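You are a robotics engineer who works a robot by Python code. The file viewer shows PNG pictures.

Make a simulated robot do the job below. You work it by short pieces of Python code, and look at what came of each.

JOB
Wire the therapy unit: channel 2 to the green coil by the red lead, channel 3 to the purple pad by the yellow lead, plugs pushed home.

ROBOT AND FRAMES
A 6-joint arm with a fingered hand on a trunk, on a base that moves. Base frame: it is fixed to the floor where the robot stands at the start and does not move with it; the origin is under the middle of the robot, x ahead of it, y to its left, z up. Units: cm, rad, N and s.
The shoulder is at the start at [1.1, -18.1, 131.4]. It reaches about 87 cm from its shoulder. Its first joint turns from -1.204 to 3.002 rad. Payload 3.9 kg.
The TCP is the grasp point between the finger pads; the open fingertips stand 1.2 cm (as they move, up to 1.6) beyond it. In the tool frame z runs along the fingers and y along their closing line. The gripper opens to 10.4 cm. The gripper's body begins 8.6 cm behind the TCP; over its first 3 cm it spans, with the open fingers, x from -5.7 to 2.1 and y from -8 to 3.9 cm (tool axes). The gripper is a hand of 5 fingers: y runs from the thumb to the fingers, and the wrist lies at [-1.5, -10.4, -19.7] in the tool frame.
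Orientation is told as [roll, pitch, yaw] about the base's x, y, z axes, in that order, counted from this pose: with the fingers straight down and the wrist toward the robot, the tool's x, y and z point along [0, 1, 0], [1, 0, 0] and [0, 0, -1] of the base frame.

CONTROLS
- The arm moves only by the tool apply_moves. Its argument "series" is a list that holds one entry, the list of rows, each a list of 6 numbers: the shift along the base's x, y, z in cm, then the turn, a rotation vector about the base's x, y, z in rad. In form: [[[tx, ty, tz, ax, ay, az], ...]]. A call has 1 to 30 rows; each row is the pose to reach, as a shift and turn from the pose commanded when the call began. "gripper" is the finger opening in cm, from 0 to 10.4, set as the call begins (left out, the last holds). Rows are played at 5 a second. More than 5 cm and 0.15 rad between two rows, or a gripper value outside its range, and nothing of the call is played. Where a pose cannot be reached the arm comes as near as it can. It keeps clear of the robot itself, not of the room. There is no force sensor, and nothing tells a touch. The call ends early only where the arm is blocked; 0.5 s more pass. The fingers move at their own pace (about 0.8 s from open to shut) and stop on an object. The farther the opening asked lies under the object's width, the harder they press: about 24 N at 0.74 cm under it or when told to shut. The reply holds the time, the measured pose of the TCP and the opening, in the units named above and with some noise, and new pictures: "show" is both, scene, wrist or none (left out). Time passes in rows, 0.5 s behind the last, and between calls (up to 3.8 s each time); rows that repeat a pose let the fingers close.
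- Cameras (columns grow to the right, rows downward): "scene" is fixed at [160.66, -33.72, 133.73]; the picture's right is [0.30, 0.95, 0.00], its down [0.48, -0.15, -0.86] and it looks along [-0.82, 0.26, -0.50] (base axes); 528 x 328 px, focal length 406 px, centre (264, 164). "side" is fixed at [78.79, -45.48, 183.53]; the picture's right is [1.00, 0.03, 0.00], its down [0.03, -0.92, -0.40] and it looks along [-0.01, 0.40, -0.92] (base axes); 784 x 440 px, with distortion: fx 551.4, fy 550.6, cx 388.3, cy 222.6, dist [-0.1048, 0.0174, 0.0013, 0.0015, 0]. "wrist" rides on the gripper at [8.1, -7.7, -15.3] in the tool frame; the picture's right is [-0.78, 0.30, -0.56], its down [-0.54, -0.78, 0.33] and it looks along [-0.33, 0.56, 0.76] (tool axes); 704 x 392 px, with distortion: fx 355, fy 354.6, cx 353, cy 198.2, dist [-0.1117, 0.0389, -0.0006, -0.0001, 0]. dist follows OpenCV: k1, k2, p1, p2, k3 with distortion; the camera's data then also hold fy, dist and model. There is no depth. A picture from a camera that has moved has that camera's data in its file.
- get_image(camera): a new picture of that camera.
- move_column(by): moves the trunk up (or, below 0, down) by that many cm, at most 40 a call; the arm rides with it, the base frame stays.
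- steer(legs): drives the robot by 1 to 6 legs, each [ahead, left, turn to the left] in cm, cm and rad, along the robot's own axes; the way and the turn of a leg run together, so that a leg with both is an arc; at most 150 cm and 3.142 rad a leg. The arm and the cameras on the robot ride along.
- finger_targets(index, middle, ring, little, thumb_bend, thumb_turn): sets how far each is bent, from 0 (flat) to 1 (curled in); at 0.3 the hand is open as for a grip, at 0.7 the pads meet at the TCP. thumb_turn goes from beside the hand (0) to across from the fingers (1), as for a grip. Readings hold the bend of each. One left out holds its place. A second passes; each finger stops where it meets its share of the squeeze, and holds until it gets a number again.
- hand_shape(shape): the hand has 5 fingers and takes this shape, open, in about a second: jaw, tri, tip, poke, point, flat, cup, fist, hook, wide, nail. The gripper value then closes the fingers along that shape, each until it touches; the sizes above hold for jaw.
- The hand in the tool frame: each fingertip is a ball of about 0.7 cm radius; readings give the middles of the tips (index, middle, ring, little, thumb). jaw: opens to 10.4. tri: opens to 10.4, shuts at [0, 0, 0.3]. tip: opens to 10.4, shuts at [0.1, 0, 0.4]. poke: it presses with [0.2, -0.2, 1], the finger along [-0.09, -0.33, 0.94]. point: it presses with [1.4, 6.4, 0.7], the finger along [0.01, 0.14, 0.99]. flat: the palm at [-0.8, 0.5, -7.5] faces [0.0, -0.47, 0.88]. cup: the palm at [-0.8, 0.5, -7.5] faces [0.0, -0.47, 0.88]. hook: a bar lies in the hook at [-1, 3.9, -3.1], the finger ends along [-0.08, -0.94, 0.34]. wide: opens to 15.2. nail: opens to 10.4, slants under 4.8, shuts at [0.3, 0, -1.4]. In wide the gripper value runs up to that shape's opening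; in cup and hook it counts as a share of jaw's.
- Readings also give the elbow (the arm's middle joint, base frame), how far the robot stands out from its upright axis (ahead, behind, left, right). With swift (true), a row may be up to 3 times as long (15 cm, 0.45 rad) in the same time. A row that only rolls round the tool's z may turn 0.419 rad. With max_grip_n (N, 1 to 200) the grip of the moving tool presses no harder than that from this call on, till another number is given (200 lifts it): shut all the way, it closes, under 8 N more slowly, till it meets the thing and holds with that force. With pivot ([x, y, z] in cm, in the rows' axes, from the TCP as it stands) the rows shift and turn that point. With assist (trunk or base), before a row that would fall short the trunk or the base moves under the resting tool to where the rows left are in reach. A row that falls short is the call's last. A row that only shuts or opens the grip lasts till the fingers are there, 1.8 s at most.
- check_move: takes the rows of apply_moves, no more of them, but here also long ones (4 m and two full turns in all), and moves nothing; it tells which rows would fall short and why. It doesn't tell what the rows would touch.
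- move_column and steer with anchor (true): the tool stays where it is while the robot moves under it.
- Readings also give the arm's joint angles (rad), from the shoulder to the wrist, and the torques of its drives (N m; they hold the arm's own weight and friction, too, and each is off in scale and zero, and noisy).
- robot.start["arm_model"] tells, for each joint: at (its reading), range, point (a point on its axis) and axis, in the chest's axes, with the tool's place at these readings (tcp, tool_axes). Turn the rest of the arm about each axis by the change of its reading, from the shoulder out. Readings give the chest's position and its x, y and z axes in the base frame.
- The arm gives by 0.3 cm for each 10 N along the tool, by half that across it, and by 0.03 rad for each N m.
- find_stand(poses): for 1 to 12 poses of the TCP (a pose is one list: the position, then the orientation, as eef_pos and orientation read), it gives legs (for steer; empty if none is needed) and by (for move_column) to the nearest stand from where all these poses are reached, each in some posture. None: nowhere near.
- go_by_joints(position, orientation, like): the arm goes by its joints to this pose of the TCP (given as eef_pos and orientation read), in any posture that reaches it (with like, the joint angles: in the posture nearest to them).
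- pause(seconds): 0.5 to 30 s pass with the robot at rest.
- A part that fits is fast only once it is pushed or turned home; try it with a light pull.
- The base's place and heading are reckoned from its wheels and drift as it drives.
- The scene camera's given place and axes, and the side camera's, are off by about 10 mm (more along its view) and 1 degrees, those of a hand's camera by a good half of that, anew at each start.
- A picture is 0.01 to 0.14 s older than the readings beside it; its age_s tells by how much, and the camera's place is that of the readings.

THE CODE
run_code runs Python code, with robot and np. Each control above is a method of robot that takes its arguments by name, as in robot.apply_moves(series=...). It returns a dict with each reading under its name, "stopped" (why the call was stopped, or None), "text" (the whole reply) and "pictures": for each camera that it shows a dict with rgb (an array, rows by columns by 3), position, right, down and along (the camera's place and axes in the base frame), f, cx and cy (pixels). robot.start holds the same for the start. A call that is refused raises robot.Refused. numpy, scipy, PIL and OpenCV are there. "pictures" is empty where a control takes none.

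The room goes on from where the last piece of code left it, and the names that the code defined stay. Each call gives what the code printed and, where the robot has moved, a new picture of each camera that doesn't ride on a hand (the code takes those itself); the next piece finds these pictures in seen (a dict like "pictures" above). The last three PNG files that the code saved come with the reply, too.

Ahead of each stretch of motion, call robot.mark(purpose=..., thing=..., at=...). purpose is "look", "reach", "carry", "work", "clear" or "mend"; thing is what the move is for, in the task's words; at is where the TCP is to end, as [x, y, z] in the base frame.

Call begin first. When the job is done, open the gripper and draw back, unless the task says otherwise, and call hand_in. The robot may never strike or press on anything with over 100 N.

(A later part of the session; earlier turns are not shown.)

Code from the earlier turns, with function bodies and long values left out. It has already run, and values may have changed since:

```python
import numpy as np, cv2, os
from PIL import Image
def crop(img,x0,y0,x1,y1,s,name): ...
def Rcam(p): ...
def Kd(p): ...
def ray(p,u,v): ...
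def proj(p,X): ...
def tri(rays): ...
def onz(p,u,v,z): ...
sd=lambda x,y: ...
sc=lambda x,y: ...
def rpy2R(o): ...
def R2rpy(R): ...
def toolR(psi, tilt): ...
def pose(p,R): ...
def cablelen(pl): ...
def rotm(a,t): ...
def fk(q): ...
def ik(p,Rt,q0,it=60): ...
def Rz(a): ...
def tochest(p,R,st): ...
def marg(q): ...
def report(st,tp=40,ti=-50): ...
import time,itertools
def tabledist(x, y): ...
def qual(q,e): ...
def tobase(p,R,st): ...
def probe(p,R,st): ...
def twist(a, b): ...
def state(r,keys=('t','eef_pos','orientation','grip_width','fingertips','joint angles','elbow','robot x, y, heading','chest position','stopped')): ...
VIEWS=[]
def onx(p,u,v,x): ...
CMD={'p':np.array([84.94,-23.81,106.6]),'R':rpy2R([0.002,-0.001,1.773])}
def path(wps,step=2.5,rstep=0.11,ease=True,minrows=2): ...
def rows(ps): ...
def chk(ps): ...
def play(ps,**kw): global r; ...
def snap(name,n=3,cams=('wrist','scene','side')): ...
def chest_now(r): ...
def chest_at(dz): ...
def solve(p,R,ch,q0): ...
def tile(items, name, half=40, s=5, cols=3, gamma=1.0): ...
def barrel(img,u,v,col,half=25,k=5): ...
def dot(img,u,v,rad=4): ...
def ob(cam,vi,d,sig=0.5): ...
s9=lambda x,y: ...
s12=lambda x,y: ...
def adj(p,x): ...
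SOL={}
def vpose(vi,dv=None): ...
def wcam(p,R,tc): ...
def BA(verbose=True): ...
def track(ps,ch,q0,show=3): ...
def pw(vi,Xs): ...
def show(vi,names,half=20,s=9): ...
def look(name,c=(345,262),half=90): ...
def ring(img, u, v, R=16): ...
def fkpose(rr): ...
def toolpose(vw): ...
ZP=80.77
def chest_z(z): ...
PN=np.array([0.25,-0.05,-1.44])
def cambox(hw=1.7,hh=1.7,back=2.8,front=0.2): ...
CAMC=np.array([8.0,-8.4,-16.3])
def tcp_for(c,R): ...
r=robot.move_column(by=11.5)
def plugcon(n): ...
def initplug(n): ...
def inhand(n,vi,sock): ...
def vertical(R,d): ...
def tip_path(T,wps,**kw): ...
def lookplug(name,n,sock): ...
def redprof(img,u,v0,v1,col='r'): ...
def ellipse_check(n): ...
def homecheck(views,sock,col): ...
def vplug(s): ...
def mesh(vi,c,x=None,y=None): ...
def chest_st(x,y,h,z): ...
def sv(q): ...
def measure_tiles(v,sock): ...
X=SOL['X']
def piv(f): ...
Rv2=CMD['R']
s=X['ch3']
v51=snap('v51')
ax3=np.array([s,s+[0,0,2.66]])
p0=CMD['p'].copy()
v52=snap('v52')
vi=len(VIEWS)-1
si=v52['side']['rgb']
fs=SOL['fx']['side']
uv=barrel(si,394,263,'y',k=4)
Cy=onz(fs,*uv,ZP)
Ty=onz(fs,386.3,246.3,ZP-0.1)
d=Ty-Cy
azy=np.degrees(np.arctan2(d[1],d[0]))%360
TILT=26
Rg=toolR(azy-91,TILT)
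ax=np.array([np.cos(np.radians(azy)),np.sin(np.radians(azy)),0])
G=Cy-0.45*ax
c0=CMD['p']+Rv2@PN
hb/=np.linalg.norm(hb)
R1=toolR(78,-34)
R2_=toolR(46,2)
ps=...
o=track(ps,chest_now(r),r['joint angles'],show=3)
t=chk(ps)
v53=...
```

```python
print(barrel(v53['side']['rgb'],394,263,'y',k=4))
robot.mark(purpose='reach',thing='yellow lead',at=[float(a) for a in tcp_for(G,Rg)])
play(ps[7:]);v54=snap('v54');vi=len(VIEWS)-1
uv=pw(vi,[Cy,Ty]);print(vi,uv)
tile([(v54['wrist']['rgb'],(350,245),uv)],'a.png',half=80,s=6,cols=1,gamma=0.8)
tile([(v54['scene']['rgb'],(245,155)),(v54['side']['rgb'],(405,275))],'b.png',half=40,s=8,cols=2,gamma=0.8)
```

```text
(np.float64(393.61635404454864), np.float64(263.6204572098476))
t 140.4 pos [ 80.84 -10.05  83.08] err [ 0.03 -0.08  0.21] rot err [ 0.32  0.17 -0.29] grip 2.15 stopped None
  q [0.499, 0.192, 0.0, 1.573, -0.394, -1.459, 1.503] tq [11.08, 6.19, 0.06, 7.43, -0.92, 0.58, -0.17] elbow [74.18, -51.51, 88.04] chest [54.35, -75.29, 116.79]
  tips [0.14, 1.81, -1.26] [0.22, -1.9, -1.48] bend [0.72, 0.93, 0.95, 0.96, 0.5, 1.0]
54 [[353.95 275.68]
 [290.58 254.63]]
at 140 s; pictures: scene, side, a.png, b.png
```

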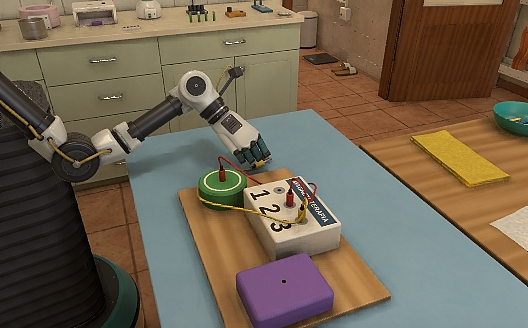

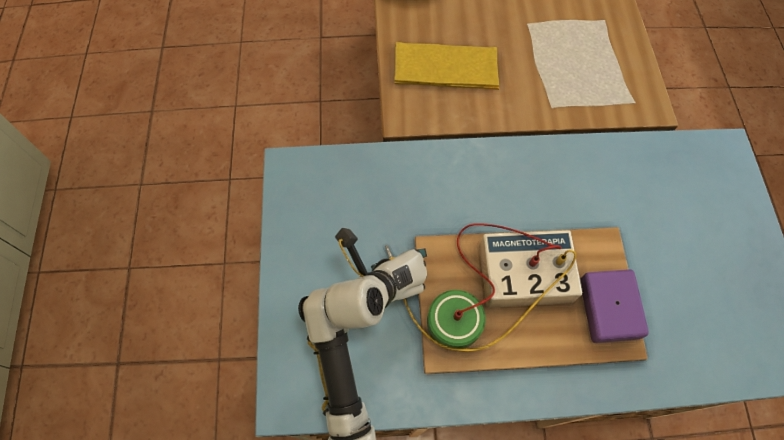

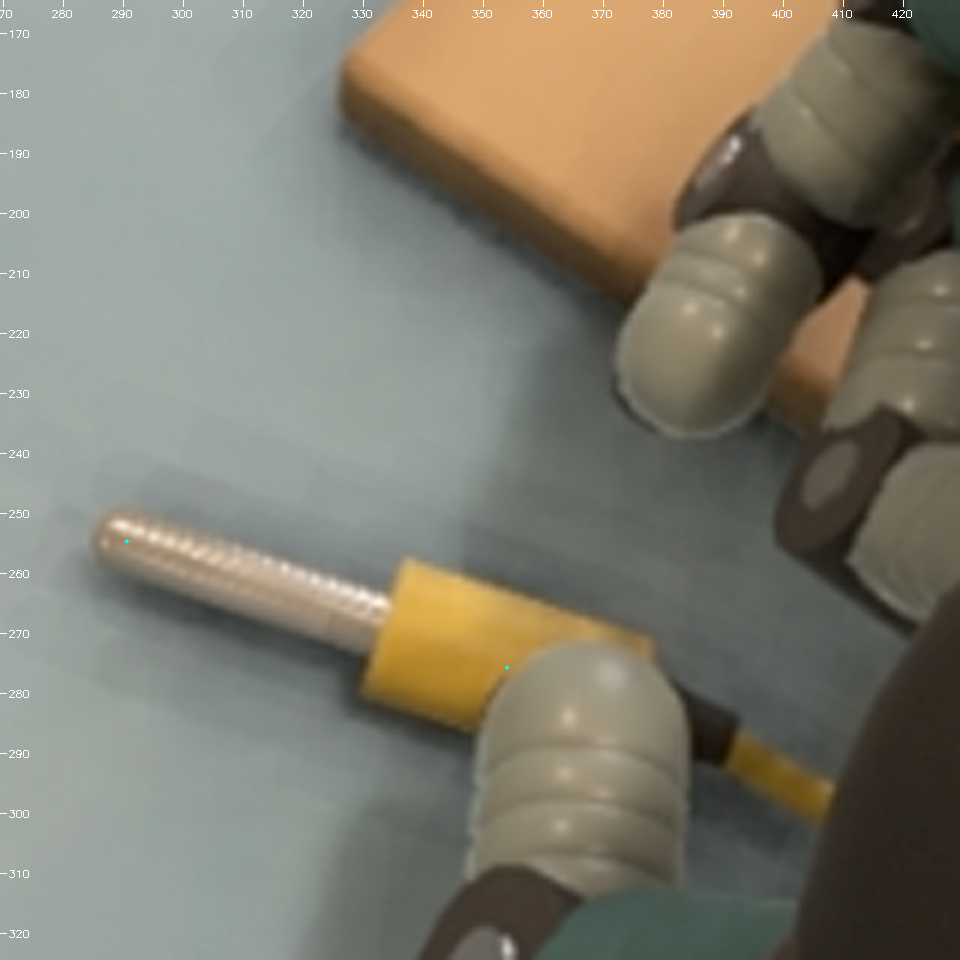

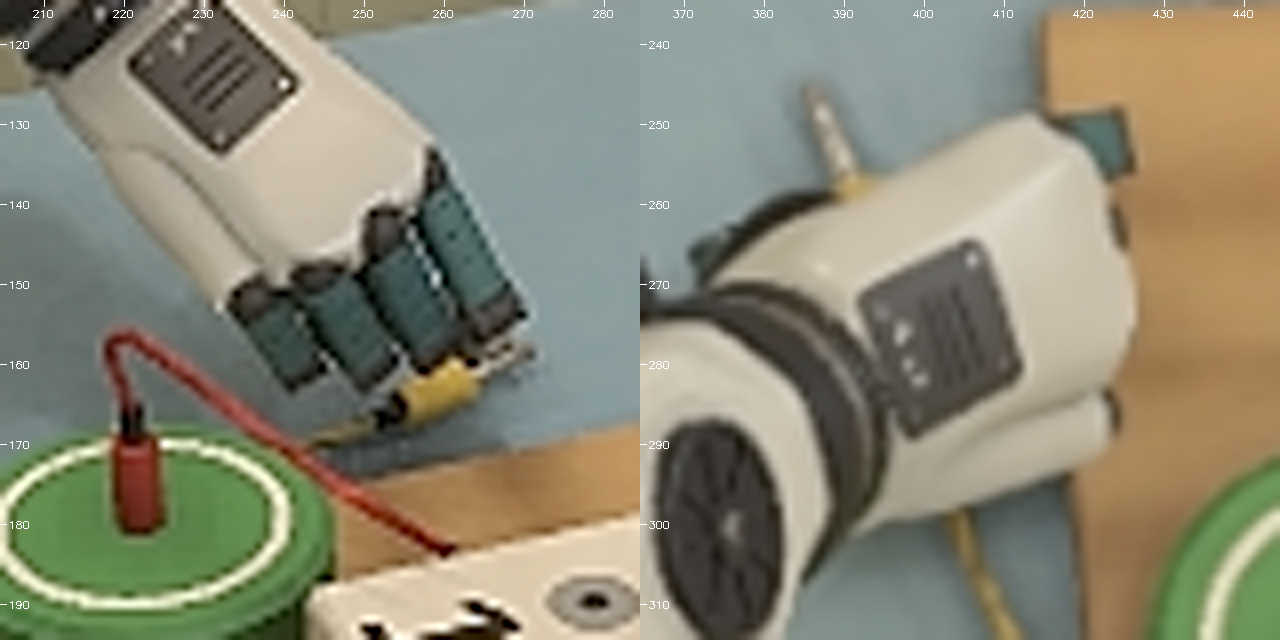

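```python
p,R=vpose(len(VIEWS)-1);sc_=SOL['fx']['scene'];low=[]
for nm,uv,yy in[('little',(241.3,163.6),2.6),('ring',(249.8,163.6),3.0),('middle',(257.5,160.8),3.2)]:
    o_,d_=ray(sc_,*uv);ot,dt=R.T@(o_-p),R.T@d_;pt=ot+dt*(yy-ot[1])/dt[1];pwld=p+R@pt;print(nm,pt,pwld,'at grasp z %.2f'%(pwld[2]-3.7));low.append(pwld[2]-3.7)
if min(low)<81.1:
    TILT=23;Rg=toolR(azy-92,TILT)
print(TILT)
robot.mark(purpose='reach',thing='yellow lead',at=[float(a) for a in tcp_for(G,Rg)])
pg=tcp_for(np.array([G[0],G[1],80.42])-0.1*Rg[:,1],Rg)
play(path([(pg,Rg)],step=0.75));v55=snap('v55',cams=('wrist',))
p,R=vpose(len(VIEWS)-1);print(np.array(r['fingertips'])[[0,4]]@R.T+p)
tile([(v55['wrist']['rgb'],(355,235))],'a.png',half=80,s=6,cols=1,gamma=0.8)
```

```text
little [-5.5   2.6  -4.74] [ 85.66 -15.84  84.9 ] at grasp z 81.20
ring [-3.86  3.   -3.21] [ 85.34 -13.68  84.25] at grasp z 80.55
middle [-1.94  3.2  -2.3 ] [ 84.82 -11.61  84.29] at grasp z 80.59
23
t 142.3 pos [ 80.8  -10.11  79.4 ] err [ 0.06 -0.04  0.4 ] rot err [ 0.25  0.08 -0.21] grip 2.18 stopped None
  q [0.497, 0.166, 0.0, 1.464, -0.438, -1.41, 1.531] tq [10.38, 5.88, 0.09, 5.59, -0.74, 0.14, -0.14] elbow [73.14, -51.59, 87.54] chest [54.2, -75.37, 116.71]
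  tips [0.22, 1.83, -1.37] [0.22, -1.9, -1.48] bend [0.72, 0.93, 0.95, 0.96, 0.5, 1.0]
[[ 82.59  -9.88  80.72]
 [ 79.06 -11.09  80.82]]
at 142 s; pictures: scene, side, a.png
```

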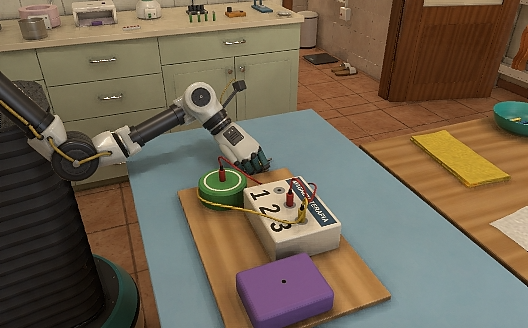

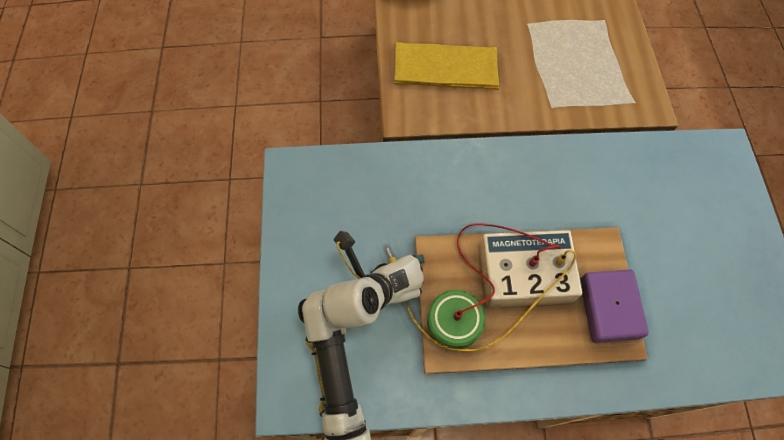

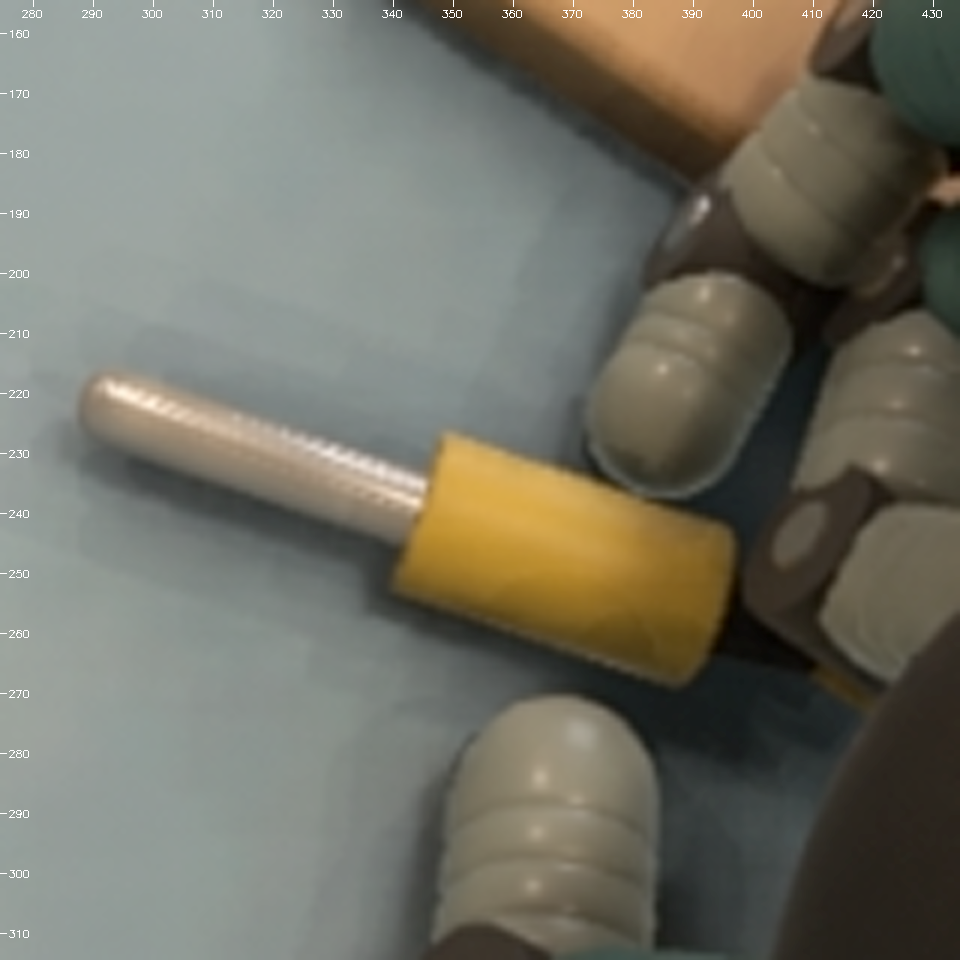

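```python
p0=CMD['p']+0.15*Rg[:,1]
play([(p0,Rg)]*4,gripper=0,max_grip_n=5)
robot.mark(purpose='carry',thing='yellow lead',at=[123.2,-20.2,86.8])
play([(p0+[0,0,0.8],Rg),(p0+[0,0,1.6],Rg),(p0+[-0.1,-0.1,2.4],Rg),(p0+[-0.2,-0.3,3.4],Rg),(p0+[-0.3,-0.7,4.6],Rg)])
v56=look('v56',c=(355,245),half=75)
Ri=toolR(80,-69);Ra=toolR(38,8);Rb_=toolR(58,-16);Rc2=toolR(72,-46)
ps=path([(tcp_for([82,-18,94],Ra),Ra),(tcp_for([94,-26,98],Rb_),Rb_),(tcp_for([110,-26,97.5],Rc2),Rc2),(tcp_for(X['pad']+[0,0,8.5],Ri),Ri)],step=2.7,rstep=0.11);print(len(ps))
o=track(ps,chest_now(r),r['joint angles'],show=2);print([round(sv(a[0]),1) for a in o]);print(np.array([p+R@CAMC for p,R in ps[-12::2]]));t=chk(ps)
```

```text
t 143.7 pos [80.94 -9.94 79.32] err [0.05 0.08 0.32] rot err [ 0.32  0.23 -0.21] grip 1.02 stopped None
  q [0.501, 0.169, 0.0, 1.459, -0.435, -1.407, 1.532] tq [9.65, 6.16, 0.17, 6.05, -0.46, 0.23, -0.23] elbow [73.11, -51.39, 87.64] chest [54.22, -75.37, 116.71]
  tips [0.28, 1.1, -1.34] [0.29, -1.38, -1.55] bend [0.74, 0.96, 0.98, 0.99, 0.5, 1.0]
t 145.2 pos [ 80.47 -10.74  83.99] err [-0.12 -0.02  0.39] rot err [ 0.14  0.41 -0.21] grip 0.97 stopped None
  q [0.534, 0.171, 0.0, 1.569, -0.424, -1.538, 1.466] tq [11.78, 5.43, 0.12, 6.95, -0.84, 0.73, -0.08] elbow [73.32, -50.51, 88.33] chest [54.33, -75.37, 116.73]
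  tips [0.37, 1.08, -1.32] [0.35, -1.36, -1.5] bend [0.74, 0.98, 0.99, 1.0, 0.5, 1.0]
view 56 tips [[ 81.59 -10.54  85.23]
 [ 79.3  -11.39  85.4 ]]
26
   0 [ 80.61 -11.67  84.99] e0.0 [ 0.53  0.2   1.62 -0.39 -1.58  1.39] dq0.07 elb [ 73.86 -50.61  88.31] w [ 73.81 -23.38 102.8 ]
   2 [ 80.89 -13.88  88.1 ] e0.0 [ 0.54  0.23  1.74 -0.33 -1.72  1.23] dq0.08 elb [ 74.96 -50.25  88.67] w [ 74.56 -25.01 106.45]
   4 [ 81.52 -16.38  91.12] e0.0 [ 0.55  0.29  1.86 -0.25 -1.86  1.06] dq0.08 elb [ 76.59 -49.67  89.35] w [ 75.65 -26.73 110.07]
   6 [ 82.67 -19.13  93.26] e0.0 [ 0.56  0.35  1.95 -0.19 -1.98  0.9 ] dq0.08 elb [ 78.54 -49.45  89.99] w [ 76.72 -28.49 112.7 ]
   8 [ 86.05 -22.56  95.07] e2.1 [ 0.51  0.5   2.06 -0.05 -2.01  0.8 ] dq0.10 elb [ 83.55 -50.64  91.16] w [ 79.11 -30.9  114.7 ]
  10 [ 91.05 -25.51  96.37] e1.3 [ 0.35  0.86  2.17  0.31 -2.01  0.91] dq0.21 elb [ 93.73 -54.75  96.39] w [ 82.99 -32.86 115.93]
  12 [ 96.07 -26.3   96.68] e0.6 [ 0.15  1.21  2.16  0.56 -1.86  0.99] dq0.15 elb [100.4  -58.12 105.04] w [ 85.87 -32.42 115.7 ]
  14 [101.37 -26.32  96.68] e3.3 [ 0.18  1.11  2.07  0.42 -1.9   0.72] dq0.07 elb [ 99.02 -57.83 102.16] w [ 87.17 -31.38 114.02]
  16 [106.76 -26.32  96.68] e4.8 [ 0.15  1.11  1.98  0.32 -1.82  0.52] dq0.10 elb [ 99.11 -58.25 102.04] w [ 89.12 -30.45 112.27]
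  18 [111.58 -26.32  96.67] e5.9 [ 0.11  1.11  1.89  0.23 -1.7   0.36] dq0.08 elb [ 99.21 -58.75 101.92] w [ 91.11 -29.8  110.28]
  20 [115.7  -25.26  96.15] e4.8 [ 0.08  1.11  1.74  0.1  -1.5   0.26] dq0.11 elb [ 99.3  -59.19 101.82] w [ 94.32 -29.04 107.79]
  22 [119.22 -23.24  95.15] e0.3 [-0.18  1.35  1.58  0.11 -1.22  0.48] dq0.12 elb [102.27 -60.49 108.86] w [100.58 -29.54 105.86]
  24 [122.08 -21.13  94.11] e0.0 [ 0.12  1.08  1.36 -0.16 -1.09  0.17] dq0.11 elb [ 98.73 -58.73 101.05] w [102.9  -28.12 103.29]
  25 [123.25 -20.21  93.65] e0.0 [ 0.2   1.02  1.26 -0.25 -1.01  0.11] dq0.10 elb [ 97.47 -57.55  99.62] w [103.83 -27.39 102.13]
[np.float64(-10.2), np.float64(-9.8), np.float64(-9.3), np.float64(-8.7), np.float64(-8.1), np.float64(-7.4), np.float64(-6.8), np.float64(-6.1), np.float64(-5.2), np.float64(-4.0), np.float64(-2.5), np.float64(-0.2), np.float64(-0.6), np.float64(-1.4), np.float64(-1.4), np.float64(-1.6), np.float64(-1.8), np.float64(-1.9), np.float64(-2.1), np.float64(-2.4), np.float64(-2.8), np.float64(-1.5), np.float64(-0.5), np.float64(-2.9), np.float64(-4.4), np.float64(-5.3)]
[[ 84.3  -27.47 107.05]
 [ 88.44 -28.17 104.52]
 [ 92.49 -29.03 102.01]
 [ 96.22 -28.71  99.12]
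 [ 99.67 -27.43  96.01]
 [102.69 -25.97  93.21]]
26 rows: would fall short: row 8, 9, 10, 11, 12, 13, 14, 15, 16, 17, 18, 19, 20, 21, 22, 23, 24 (row 8: joint 5 at its end (1 is at the shoulder); short by 1.3 cm and 0.035 rad; another posture of the arm reaches the last pose; with assist the robot looks for a place from which the rows are in reach)
at 145 s; pictures: scene, side, a.png, b.png
```

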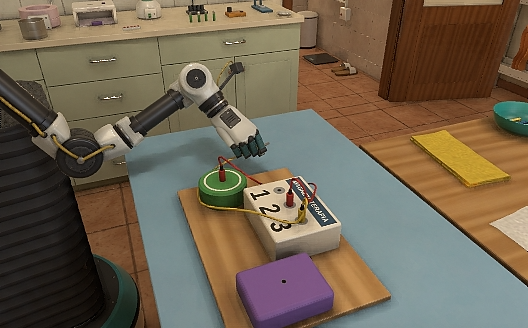

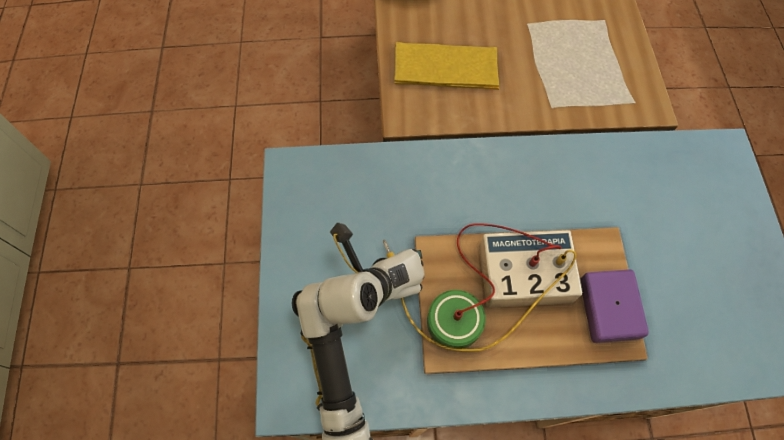

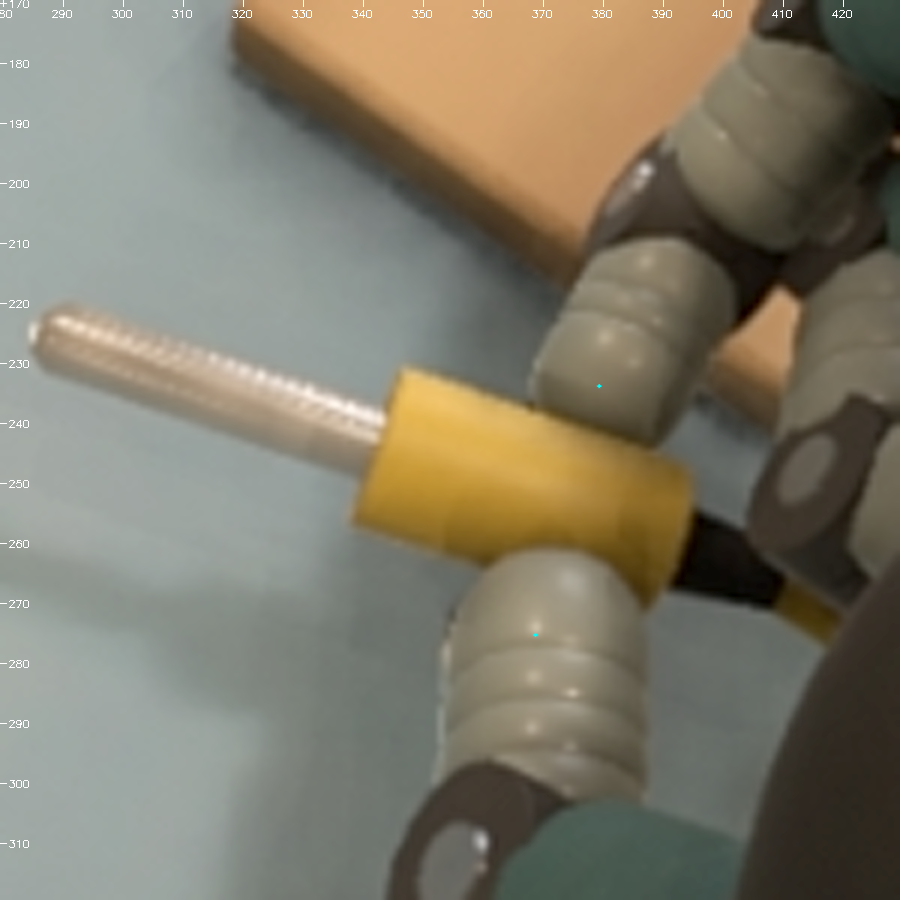

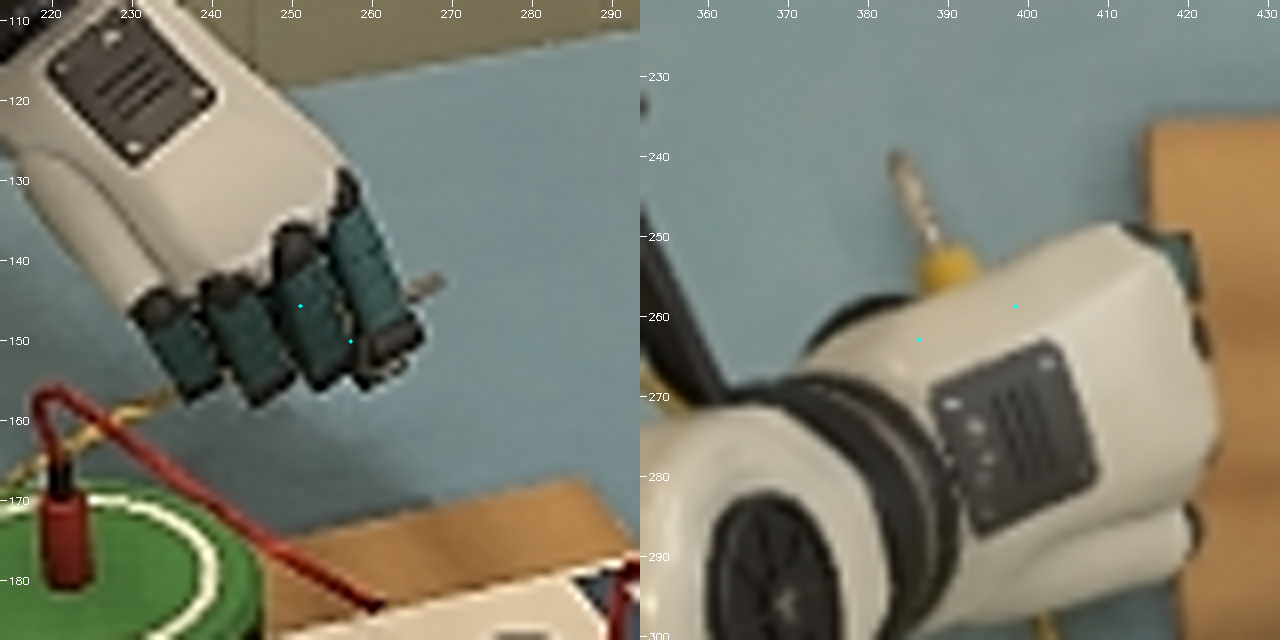

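```python
best=None
for (ya,yb,yc),(pa,ta),(pb,tb),zb in itertools.product([(-17,-24,-23),(-16,-22.5,-21.5)],[(45,-5),(55,-15),(62,-5)],[(65,-55),(72,-62),(58,-62)],[97.5]):
    Ra=toolR(pa,ta);Rb_=toolR(pb,tb);Rc2=toolR(72,-66)
    pp=path([(tcp_for([82,ya,92],Ra),Ra),(tcp_for([92,yb,zb],Rb_),Rb_),(tcp_for([108,yc,97.5],Rc2),Rc2),(tcp_for(X['pad']+[0,0,8.5],Ri),Ri)],step=2.7,rstep=0.115)
    o=track(pp,chest_now(r),r['joint angles'],show=0)
    sc0=(max(a[1] for a in o),min(marg(a[0]) for a in o),min(abs(sv(a[0])) for a in o),min(a[2][2][2] for a in o))
    print((ya,yb,yc),(pa,ta),(pb,tb),len(pp),np.round(sc0,2))
```

```text
(-17, -24, -23) (45, -5) (65, -55) 31 [ 0.02  0.05  4.52 88.36]
(-17, -24, -23) (45, -5) (72, -62) 33 [ 0.02  0.08  4.5  88.17]
(-17, -24, -23) (45, -5) (58, -62) 32 [ 0.02  0.04  4.55 88.36]
(-17, -24, -23) (55, -15) (65, -55) 31 [ 0.02  0.1   4.52 88.4 ]
(-17, -24, -23) (55, -15) (72, -62) 33 [ 0.02  0.13  4.5  88.17]
(-17, -24, -23) (55, -15) (58, -62) 32 [ 0.02  0.09  4.55 88.39]
(-17, -24, -23) (62, -5) (65, -55) 33 [ 0.02  0.07  4.52 88.27]
(-17, -24, -23) (62, -5) (72, -62) 34 [ 0.02  0.11  4.5  88.15]
(-17, -24, -23) (62, -5) (58, -62) 34 [ 0.02  0.06  4.55 88.26]
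(-16, -22.5, -21.5) (45, -5) (65, -55) 31 [ 0.02  0.08  5.14 88.41]
(-16, -22.5, -21.5) (45, -5) (72, -62) 32 [ 0.02  0.1   5.14 88.41]
(-16, -22.5, -21.5) (45, -5) (58, -62) 32 [ 0.02  0.06  5.16 88.41]
(-16, -22.5, -21.5) (55, -15) (65, -55) 31 [ 0.02  0.12  5.15 88.44]
(-16, -22.5, -21.5) (55, -15) (72, -62) 33 [ 0.02  0.16  5.13 88.42]
(-16, -22.5, -21.5) (55, -15) (58, -62) 32 [ 0.02  0.11  5.16 88.43]
(-16, -22.5, -21.5) (62, -5) (65, -55) 33 [ 0.02  0.1   5.14 88.31]
(-16, -22.5, -21.5) (62, -5) (72, -62) 34 [ 0.02  0.14  5.14 88.3 ]
(-16, -22.5, -21.5) (62, -5) (58, -62) 34 [ 0.02  0.09  5.16 88.3 ]
at 145 s; pictures: none, as the robot has not moved
```

```python
v=snap('precarry')
Image.fromarray(v['scene']['rgb']).resize((1056,656),Image.LANCZOS).save('a.png')
Image.fromarray(v['side']['rgb']).resize((1568,880),Image.LANCZOS).save('b.png')
Image.fromarray(v['wrist']['rgb']).save('w.png')
X=SOL['X']
Ri=toolR(80,-69); Ra=toolR(55,-15); Rb_=toolR(72,-62); Rc2=toolR(72,-66)
ps=path([(tcp_for([82,-17,92],Ra),Ra),(tcp_for([92,-24,97.5],Rb_),Rb_),(tcp_for([108,-23,97.5],Rc2),Rc2),(tcp_for(X['pad']+[0,0,8.5],Ri),Ri)],step=2.7,rstep=0.115)
print(len(ps))
d0n=np.array([np.sin(np.radians(72)),0,np.cos(np.radians(72))])
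for i,(p,R) in enumerate(ps):
    c=p+R@PN
    print(i,c.round(1),'tip',(c+R@d0n*4.05).round(1),'back',(c-R@d0n*3).round(1),'cam',(p+R@CAMC).round(1))
```

```text
33
0 [ 80.6 -11.4  85.5] tip [79.2 -7.6 85.7] back [ 81.7 -14.2  85.4] cam [ 71.9 -12.5 102. ]
1 [ 80.6 -11.8  86. ] tip [79.  -8.1 86. ] back [ 81.8 -14.6  86. ] cam [ 71.5 -12.7 102.3]
2 [ 80.7 -12.2  86.6] tip [78.9 -8.6 86.4] back [ 82.  -14.9  86.8] cam [ 71.  -12.9 102.7]
3 [ 80.7 -12.7  87.2] tip [78.8 -9.2 86.8] back [ 82.2 -15.3  87.6] cam [ 70.6 -13.2 103. ]
4 [ 80.8 -13.2  87.9] tip [78.7 -9.9 87.2] back [ 82.4 -15.7  88.4] cam [ 70.1 -13.5 103.2]
5 [ 80.9 -13.8  88.5] tip [ 78.6 -10.6  87.6] back [ 82.6 -16.2  89.2] cam [ 69.7 -13.9 103.5]
6 [ 81.1 -14.4  89.2] tip [ 78.7 -11.4  88. ] back [ 82.9 -16.6  90.1] cam [ 69.2 -14.4 103.7]
7 [ 81.3 -15.   90. ] tip [ 78.7 -12.3  88.5] back [ 83.2 -17.1  91.1] cam [ 68.8 -15.1 103.9]
8 [ 81.5 -15.7  90.7] tip [ 78.8 -13.2  88.9] back [ 83.5 -17.6  92. ] cam [ 68.5 -15.8 104.1]
9 [ 81.8 -16.4  91.4] tip [ 79.  -14.2  89.4] back [ 83.8 -18.1  92.9] cam [ 68.1 -16.6 104.3]
10 [ 82.1 -17.2  92.2] tip [ 79.3 -15.3  89.9] back [ 84.1 -18.6  93.9] cam [ 67.7 -17.5 104.2]
11 [ 82.6 -18.1  93. ] tip [ 80.  -16.4  90.4] back [ 84.5 -19.4  95. ] cam [ 67.2 -18.5 103.7]
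12 [ 83.4 -19.2  94. ] tip [ 81.  -17.8  91.1] back [ 85.2 -20.3  96.1] cam [ 67.2 -19.7 103.2]
13 [ 84.6 -20.4  94.9] tip [ 82.4 -19.2  91.7] back [ 86.1 -21.3  97.3] cam [ 67.5 -21.  102.7]
14 [ 85.9 -21.6  95.9] tip [ 84.  -20.5  92.4] back [ 87.3 -22.3  98.4] cam [ 68.2 -22.5 102. ]
15 [ 87.5 -22.6  96.6] tip [ 85.9 -21.8  93. ] back [ 88.6 -23.2  99.3] cam [ 69.3 -23.9 101.1]
16 [ 89.2 -23.4  97.2] tip [ 87.9 -22.8  93.4] back [ 90.1 -23.8 100. ] cam [ 70.7 -25.2 100. ]
17 [ 90.9 -23.9  97.5] tip [ 90.  -23.6  93.6] back [ 91.6 -24.2 100.4] cam [ 72.4 -26.3  98.6]
18 [ 92.7 -24.   97.5] tip [ 92.1 -23.8  93.5] back [ 93.2 -24.2 100.5] cam [ 74.2 -26.8  97.6]
19 [ 95.  -23.9  97.5] tip [ 94.4 -23.7  93.5] back [ 95.4 -24.1 100.5] cam [ 76.4 -26.7  97.4]
20 [ 97.5 -23.8  97.5] tip [ 96.9 -23.6  93.5] back [ 97.9 -23.9 100.5] cam [ 79.  -26.6  97.2]
21 [100.2 -23.6  97.5] tip [ 99.6 -23.5  93.5] back [100.6 -23.8 100.5] cam [ 81.7 -26.4  97. ]
22 [102.9 -23.5  97.5] tip [102.4 -23.3  93.5] back [103.2 -23.6 100.5] cam [ 84.4 -26.2  96.8]
23 [105.5 -23.2  97.5] tip [105.  -23.1  93.5] back [105.8 -23.3 100.5] cam [ 87.  -26.   96.7]
24 [107.8 -23.   97.5] tip [107.4 -22.9  93.5] back [108.1 -23.1 100.5] cam [ 89.3 -25.8  96.5]
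25 [110.  -22.8  97.4] tip [109.6 -22.7  93.4] back [110.3 -22.9 100.4] cam [ 91.6 -25.9  96.2]
26 [112.  -22.5  97.1] tip [111.7 -22.4  93.1] back [112.3 -22.5 100.1] cam [ 93.7 -26.   95.8]
27 [114.  -22.1  96.6] tip [113.7 -22.   92.6] back [114.2 -22.1  99.6] cam [ 95.7 -26.   95.2]
28 [115.8 -21.7  96.1] tip [115.5 -21.6  92.1] back [116.  -21.7  99.1] cam [ 97.6 -25.9  94.6]
29 [117.5 -21.2  95.6] tip [117.3 -21.2  91.5] back [117.7 -21.3  98.5] cam [ 99.4 -25.8  93.9]
30 [119.1 -20.8  95. ] tip [118.9 -20.8  90.9] back [119.3 -20.8  98. ] cam [101.1 -25.6  93.2]
31 [120.5 -20.4  94.4] tip [120.3 -20.3  90.4] back [120.7 -20.4  97.4] cam [102.6 -25.5  92.6]
32 [121.8 -20.   93.9] tip [121.6 -20.   89.9] back [122.  -20.   96.9] cam [104.  -25.3  92. ]
at 145 s; pictures: a.png, b.png, w.png
```

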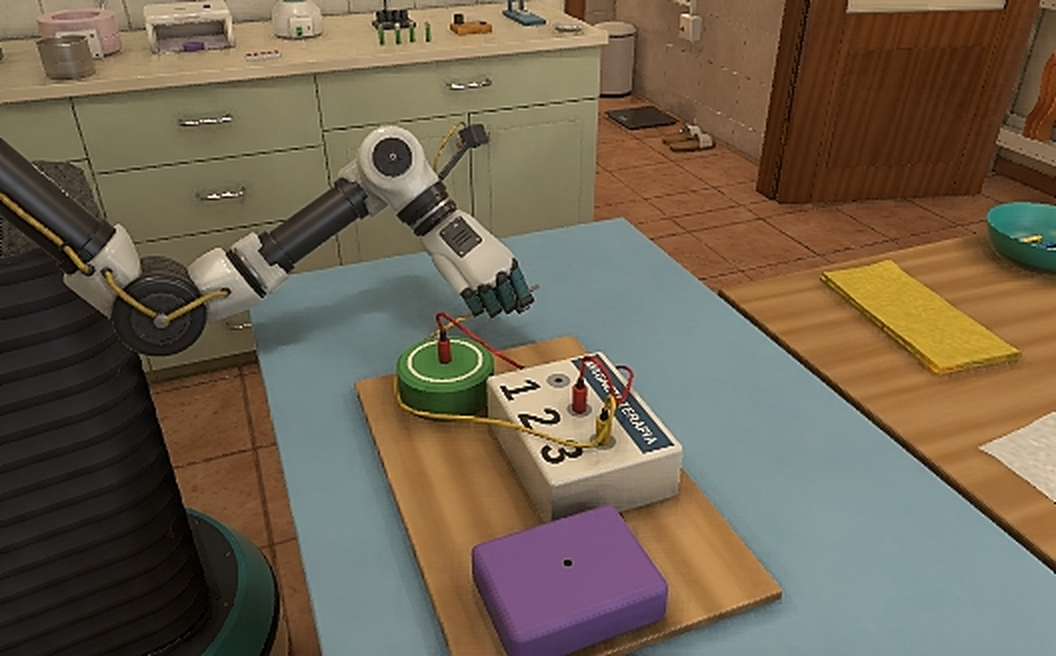

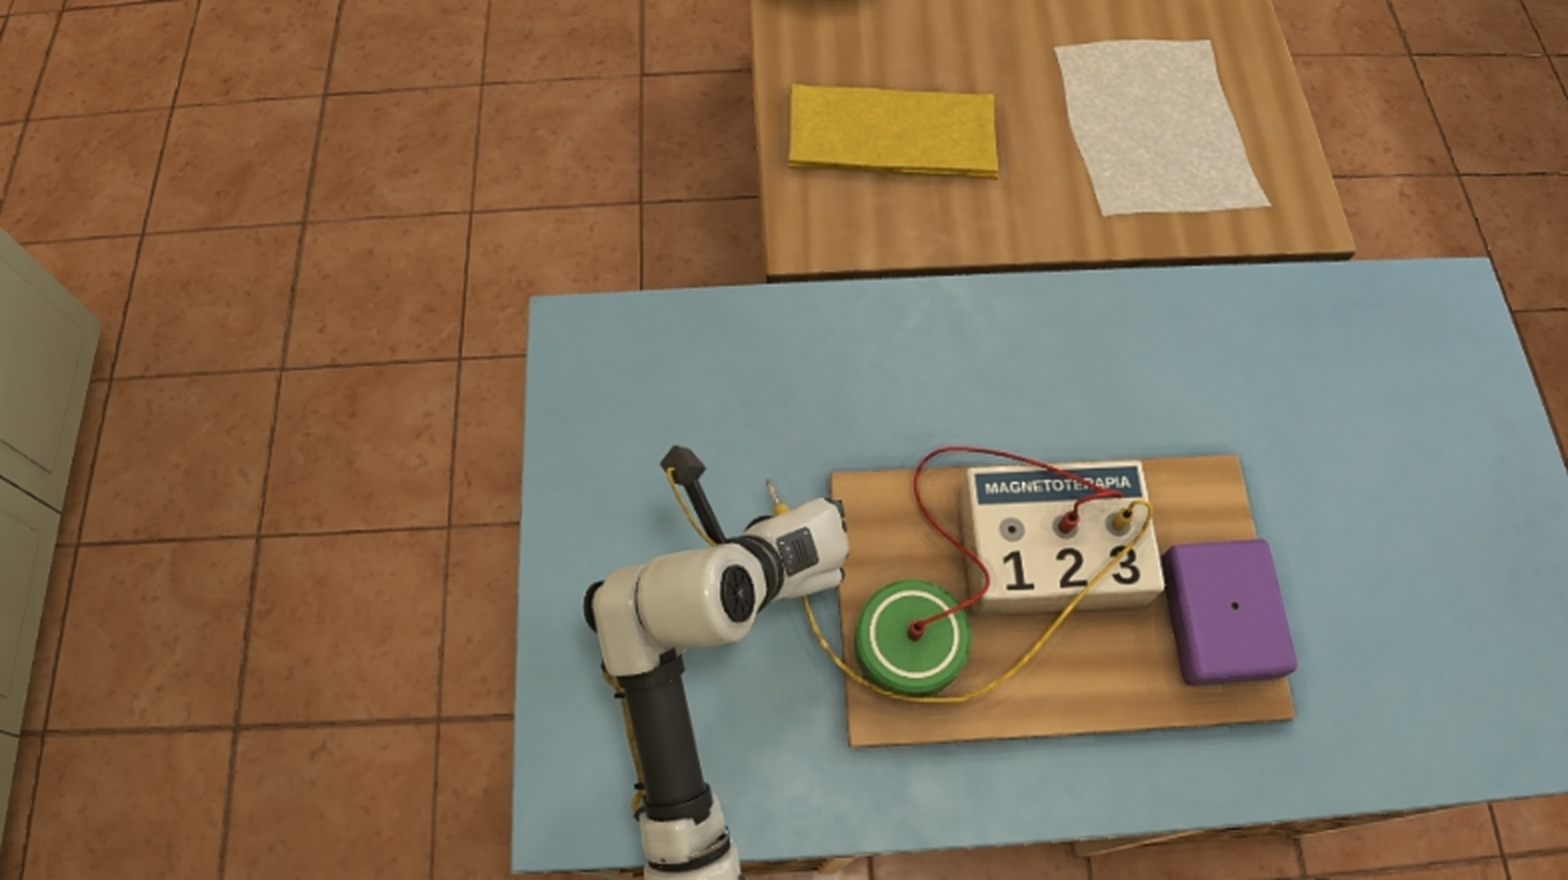

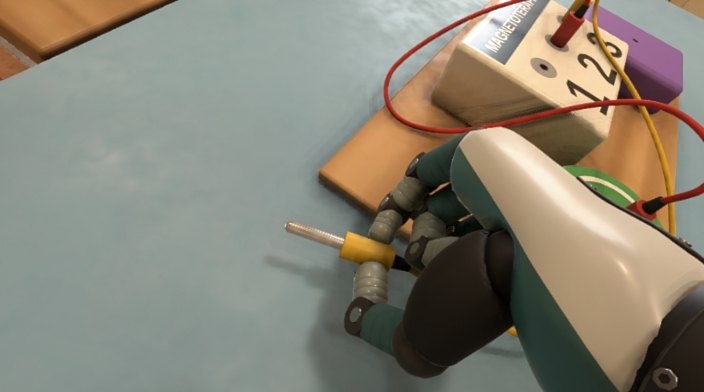

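```python
ps=path([(tcp_for([82,-18,92.3],Ra),Ra),(tcp_for([92,-25.5,98],Rb_),Rb_),(tcp_for([108,-24,98],Rc2),Rc2),(tcp_for(X['pad']+[0,0,8.5],Ri),Ri)],step=2.7,rstep=0.115)
print(len(ps))
PSC=ps
t=chk(ps[:22])
res=track(ps,chest_now(r),r['joint angles'],False) if False else None
if 'short' not in t.split('\n')[0] or 'no row' in t.lower() or 'none' in t.lower():
    pass
print(t[:600])
```

```text
33
22 rows: every row is in reach
every row is in reach
fingertips at the last pose, as now bent (base frame): [[100.9, -24.0, 98.1], [97.5, -24.3, 100.9], [97.4, -24.5, 102.7], [97.4, -24.7, 104.0], [100.0, -26.3, 98.2]]
at 145 s; pictures: scene, side
```

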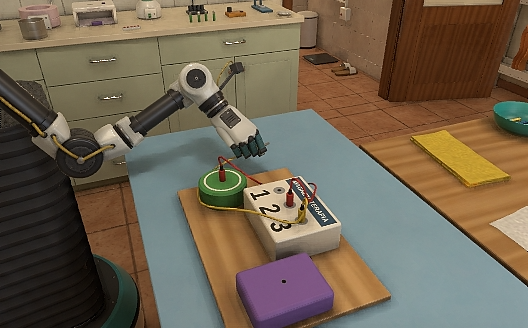

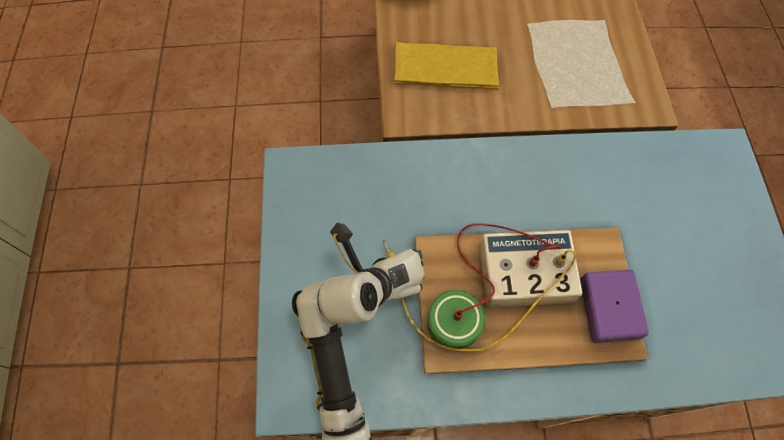

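```python
robot.mark(purpose='carry',thing='yellow lead',at=[123.2,-20.2,86.8])
play(PSC[:22],gripper=0,max_grip_n=5)
v=snap('midcarry')
Image.fromarray(v['scene']['rgb']).resize((1056,656),Image.LANCZOS).save('a.png')
Image.fromarray(v['side']['rgb'][180:420,300:700]).resize((1200,720),Image.LANCZOS).save('b.png')
Image.fromarray(v['wrist']['rgb']).save('w.png')
```

```text
t 150.3 pos [101.6  -25.52  97.87] err [-0.24 -0.2   0.25] rot err [ 0.13  0.38 -0.21] grip 0.98 stopped None
  q [0.333, 0.62, 0.0, 1.869, -0.569, -1.744, -0.162] tq [8.56, 13.96, 0.04, 5.75, -0.72, 0.69, 0.02] elbow [88.13, -54.99, 91.05] chest [54.38, -75.45, 116.67]
  tips [0.37, 1.08, -1.32] [0.35, -1.36, -1.5] bend [0.74, 0.98, 0.99, 1.0, 0.5, 1.0]
at 150 s; pictures: scene, side, a.png, b.png, w.png
```

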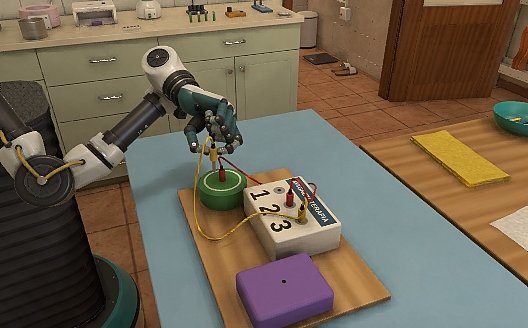

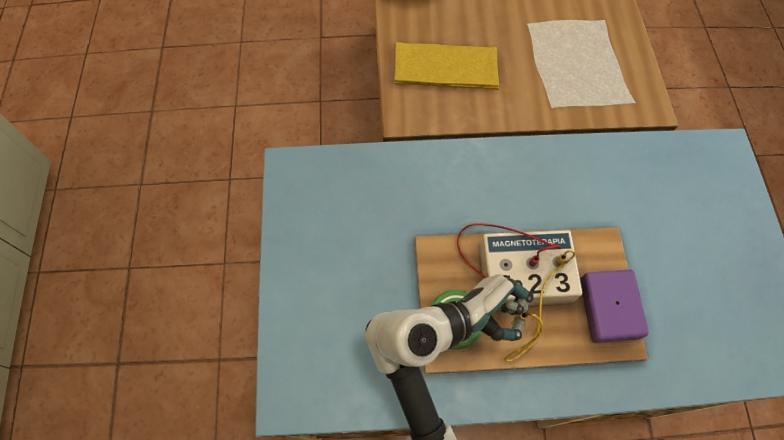

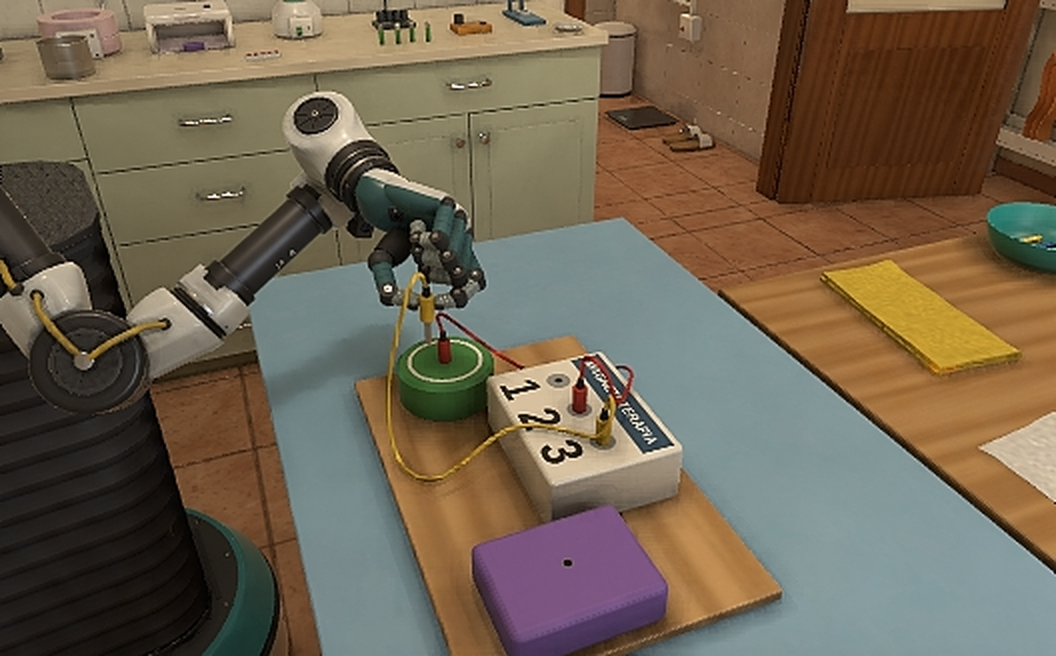

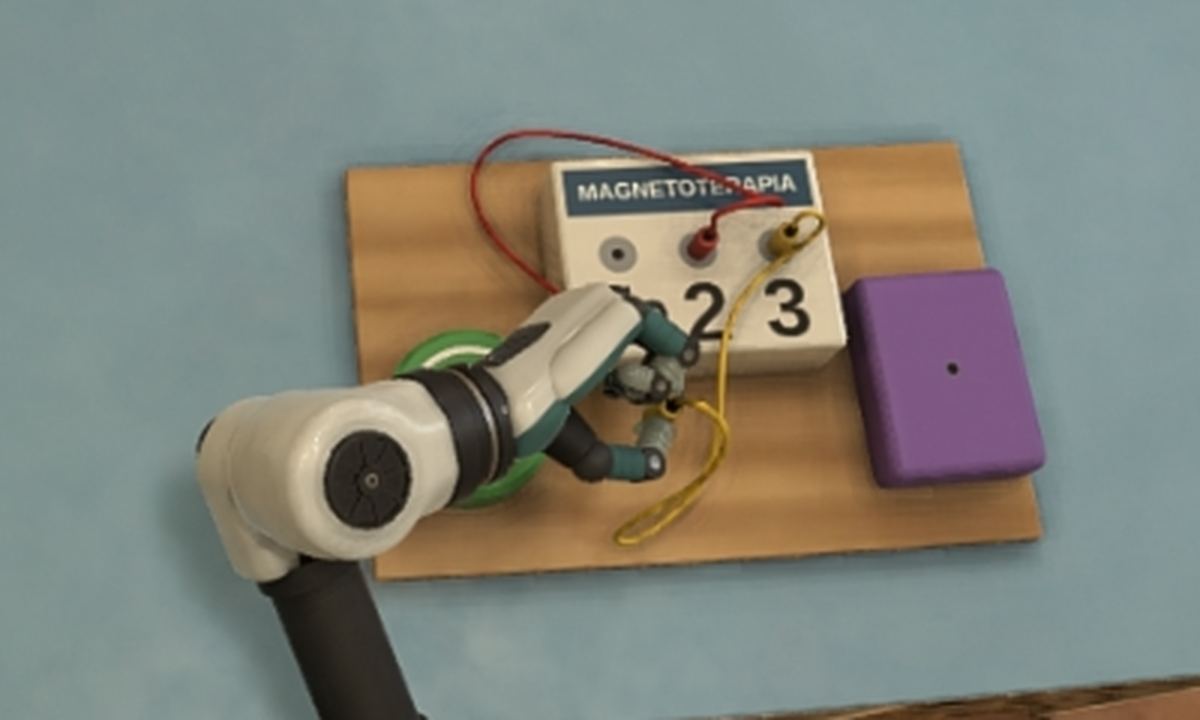

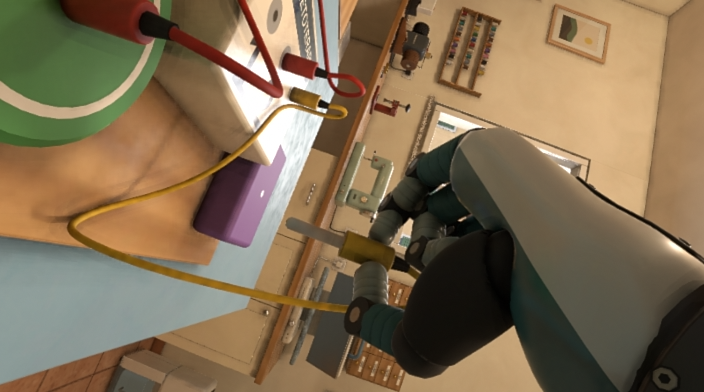

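```python
chk(PSC[22:])
play(PSC[22:],gripper=0,max_grip_n=5)
v=snap('padhover');measure_tiles(v,'pad')
```

```text
11 rows: every row is in reach
t 153.1 pos [123.17 -20.22  93.65] err [-0.08 -0.01 -0.  ] rot err [ 0.01  0.07 -0.07] grip 0.97 stopped None
  q [0.185, 1.03, 0.0, 1.292, -0.241, -1.038, 0.115] tq [7.07, 24.42, 0.09, 4.23, -0.81, 0.33, 0.02] elbow [98.09, -58.34, 100.0] chest [54.49, -75.41, 116.7]
  tips [0.37, 1.08, -1.32] [0.35, -1.36, -1.5] bend [0.74, 0.98, 0.99, 1.0, 0.5, 1.0]
59 [284.34 249.99] [630.74 292.34] [[218.82 188.67]]
at 153 s; pictures: scene, side, a.png, b.png, w.png
```

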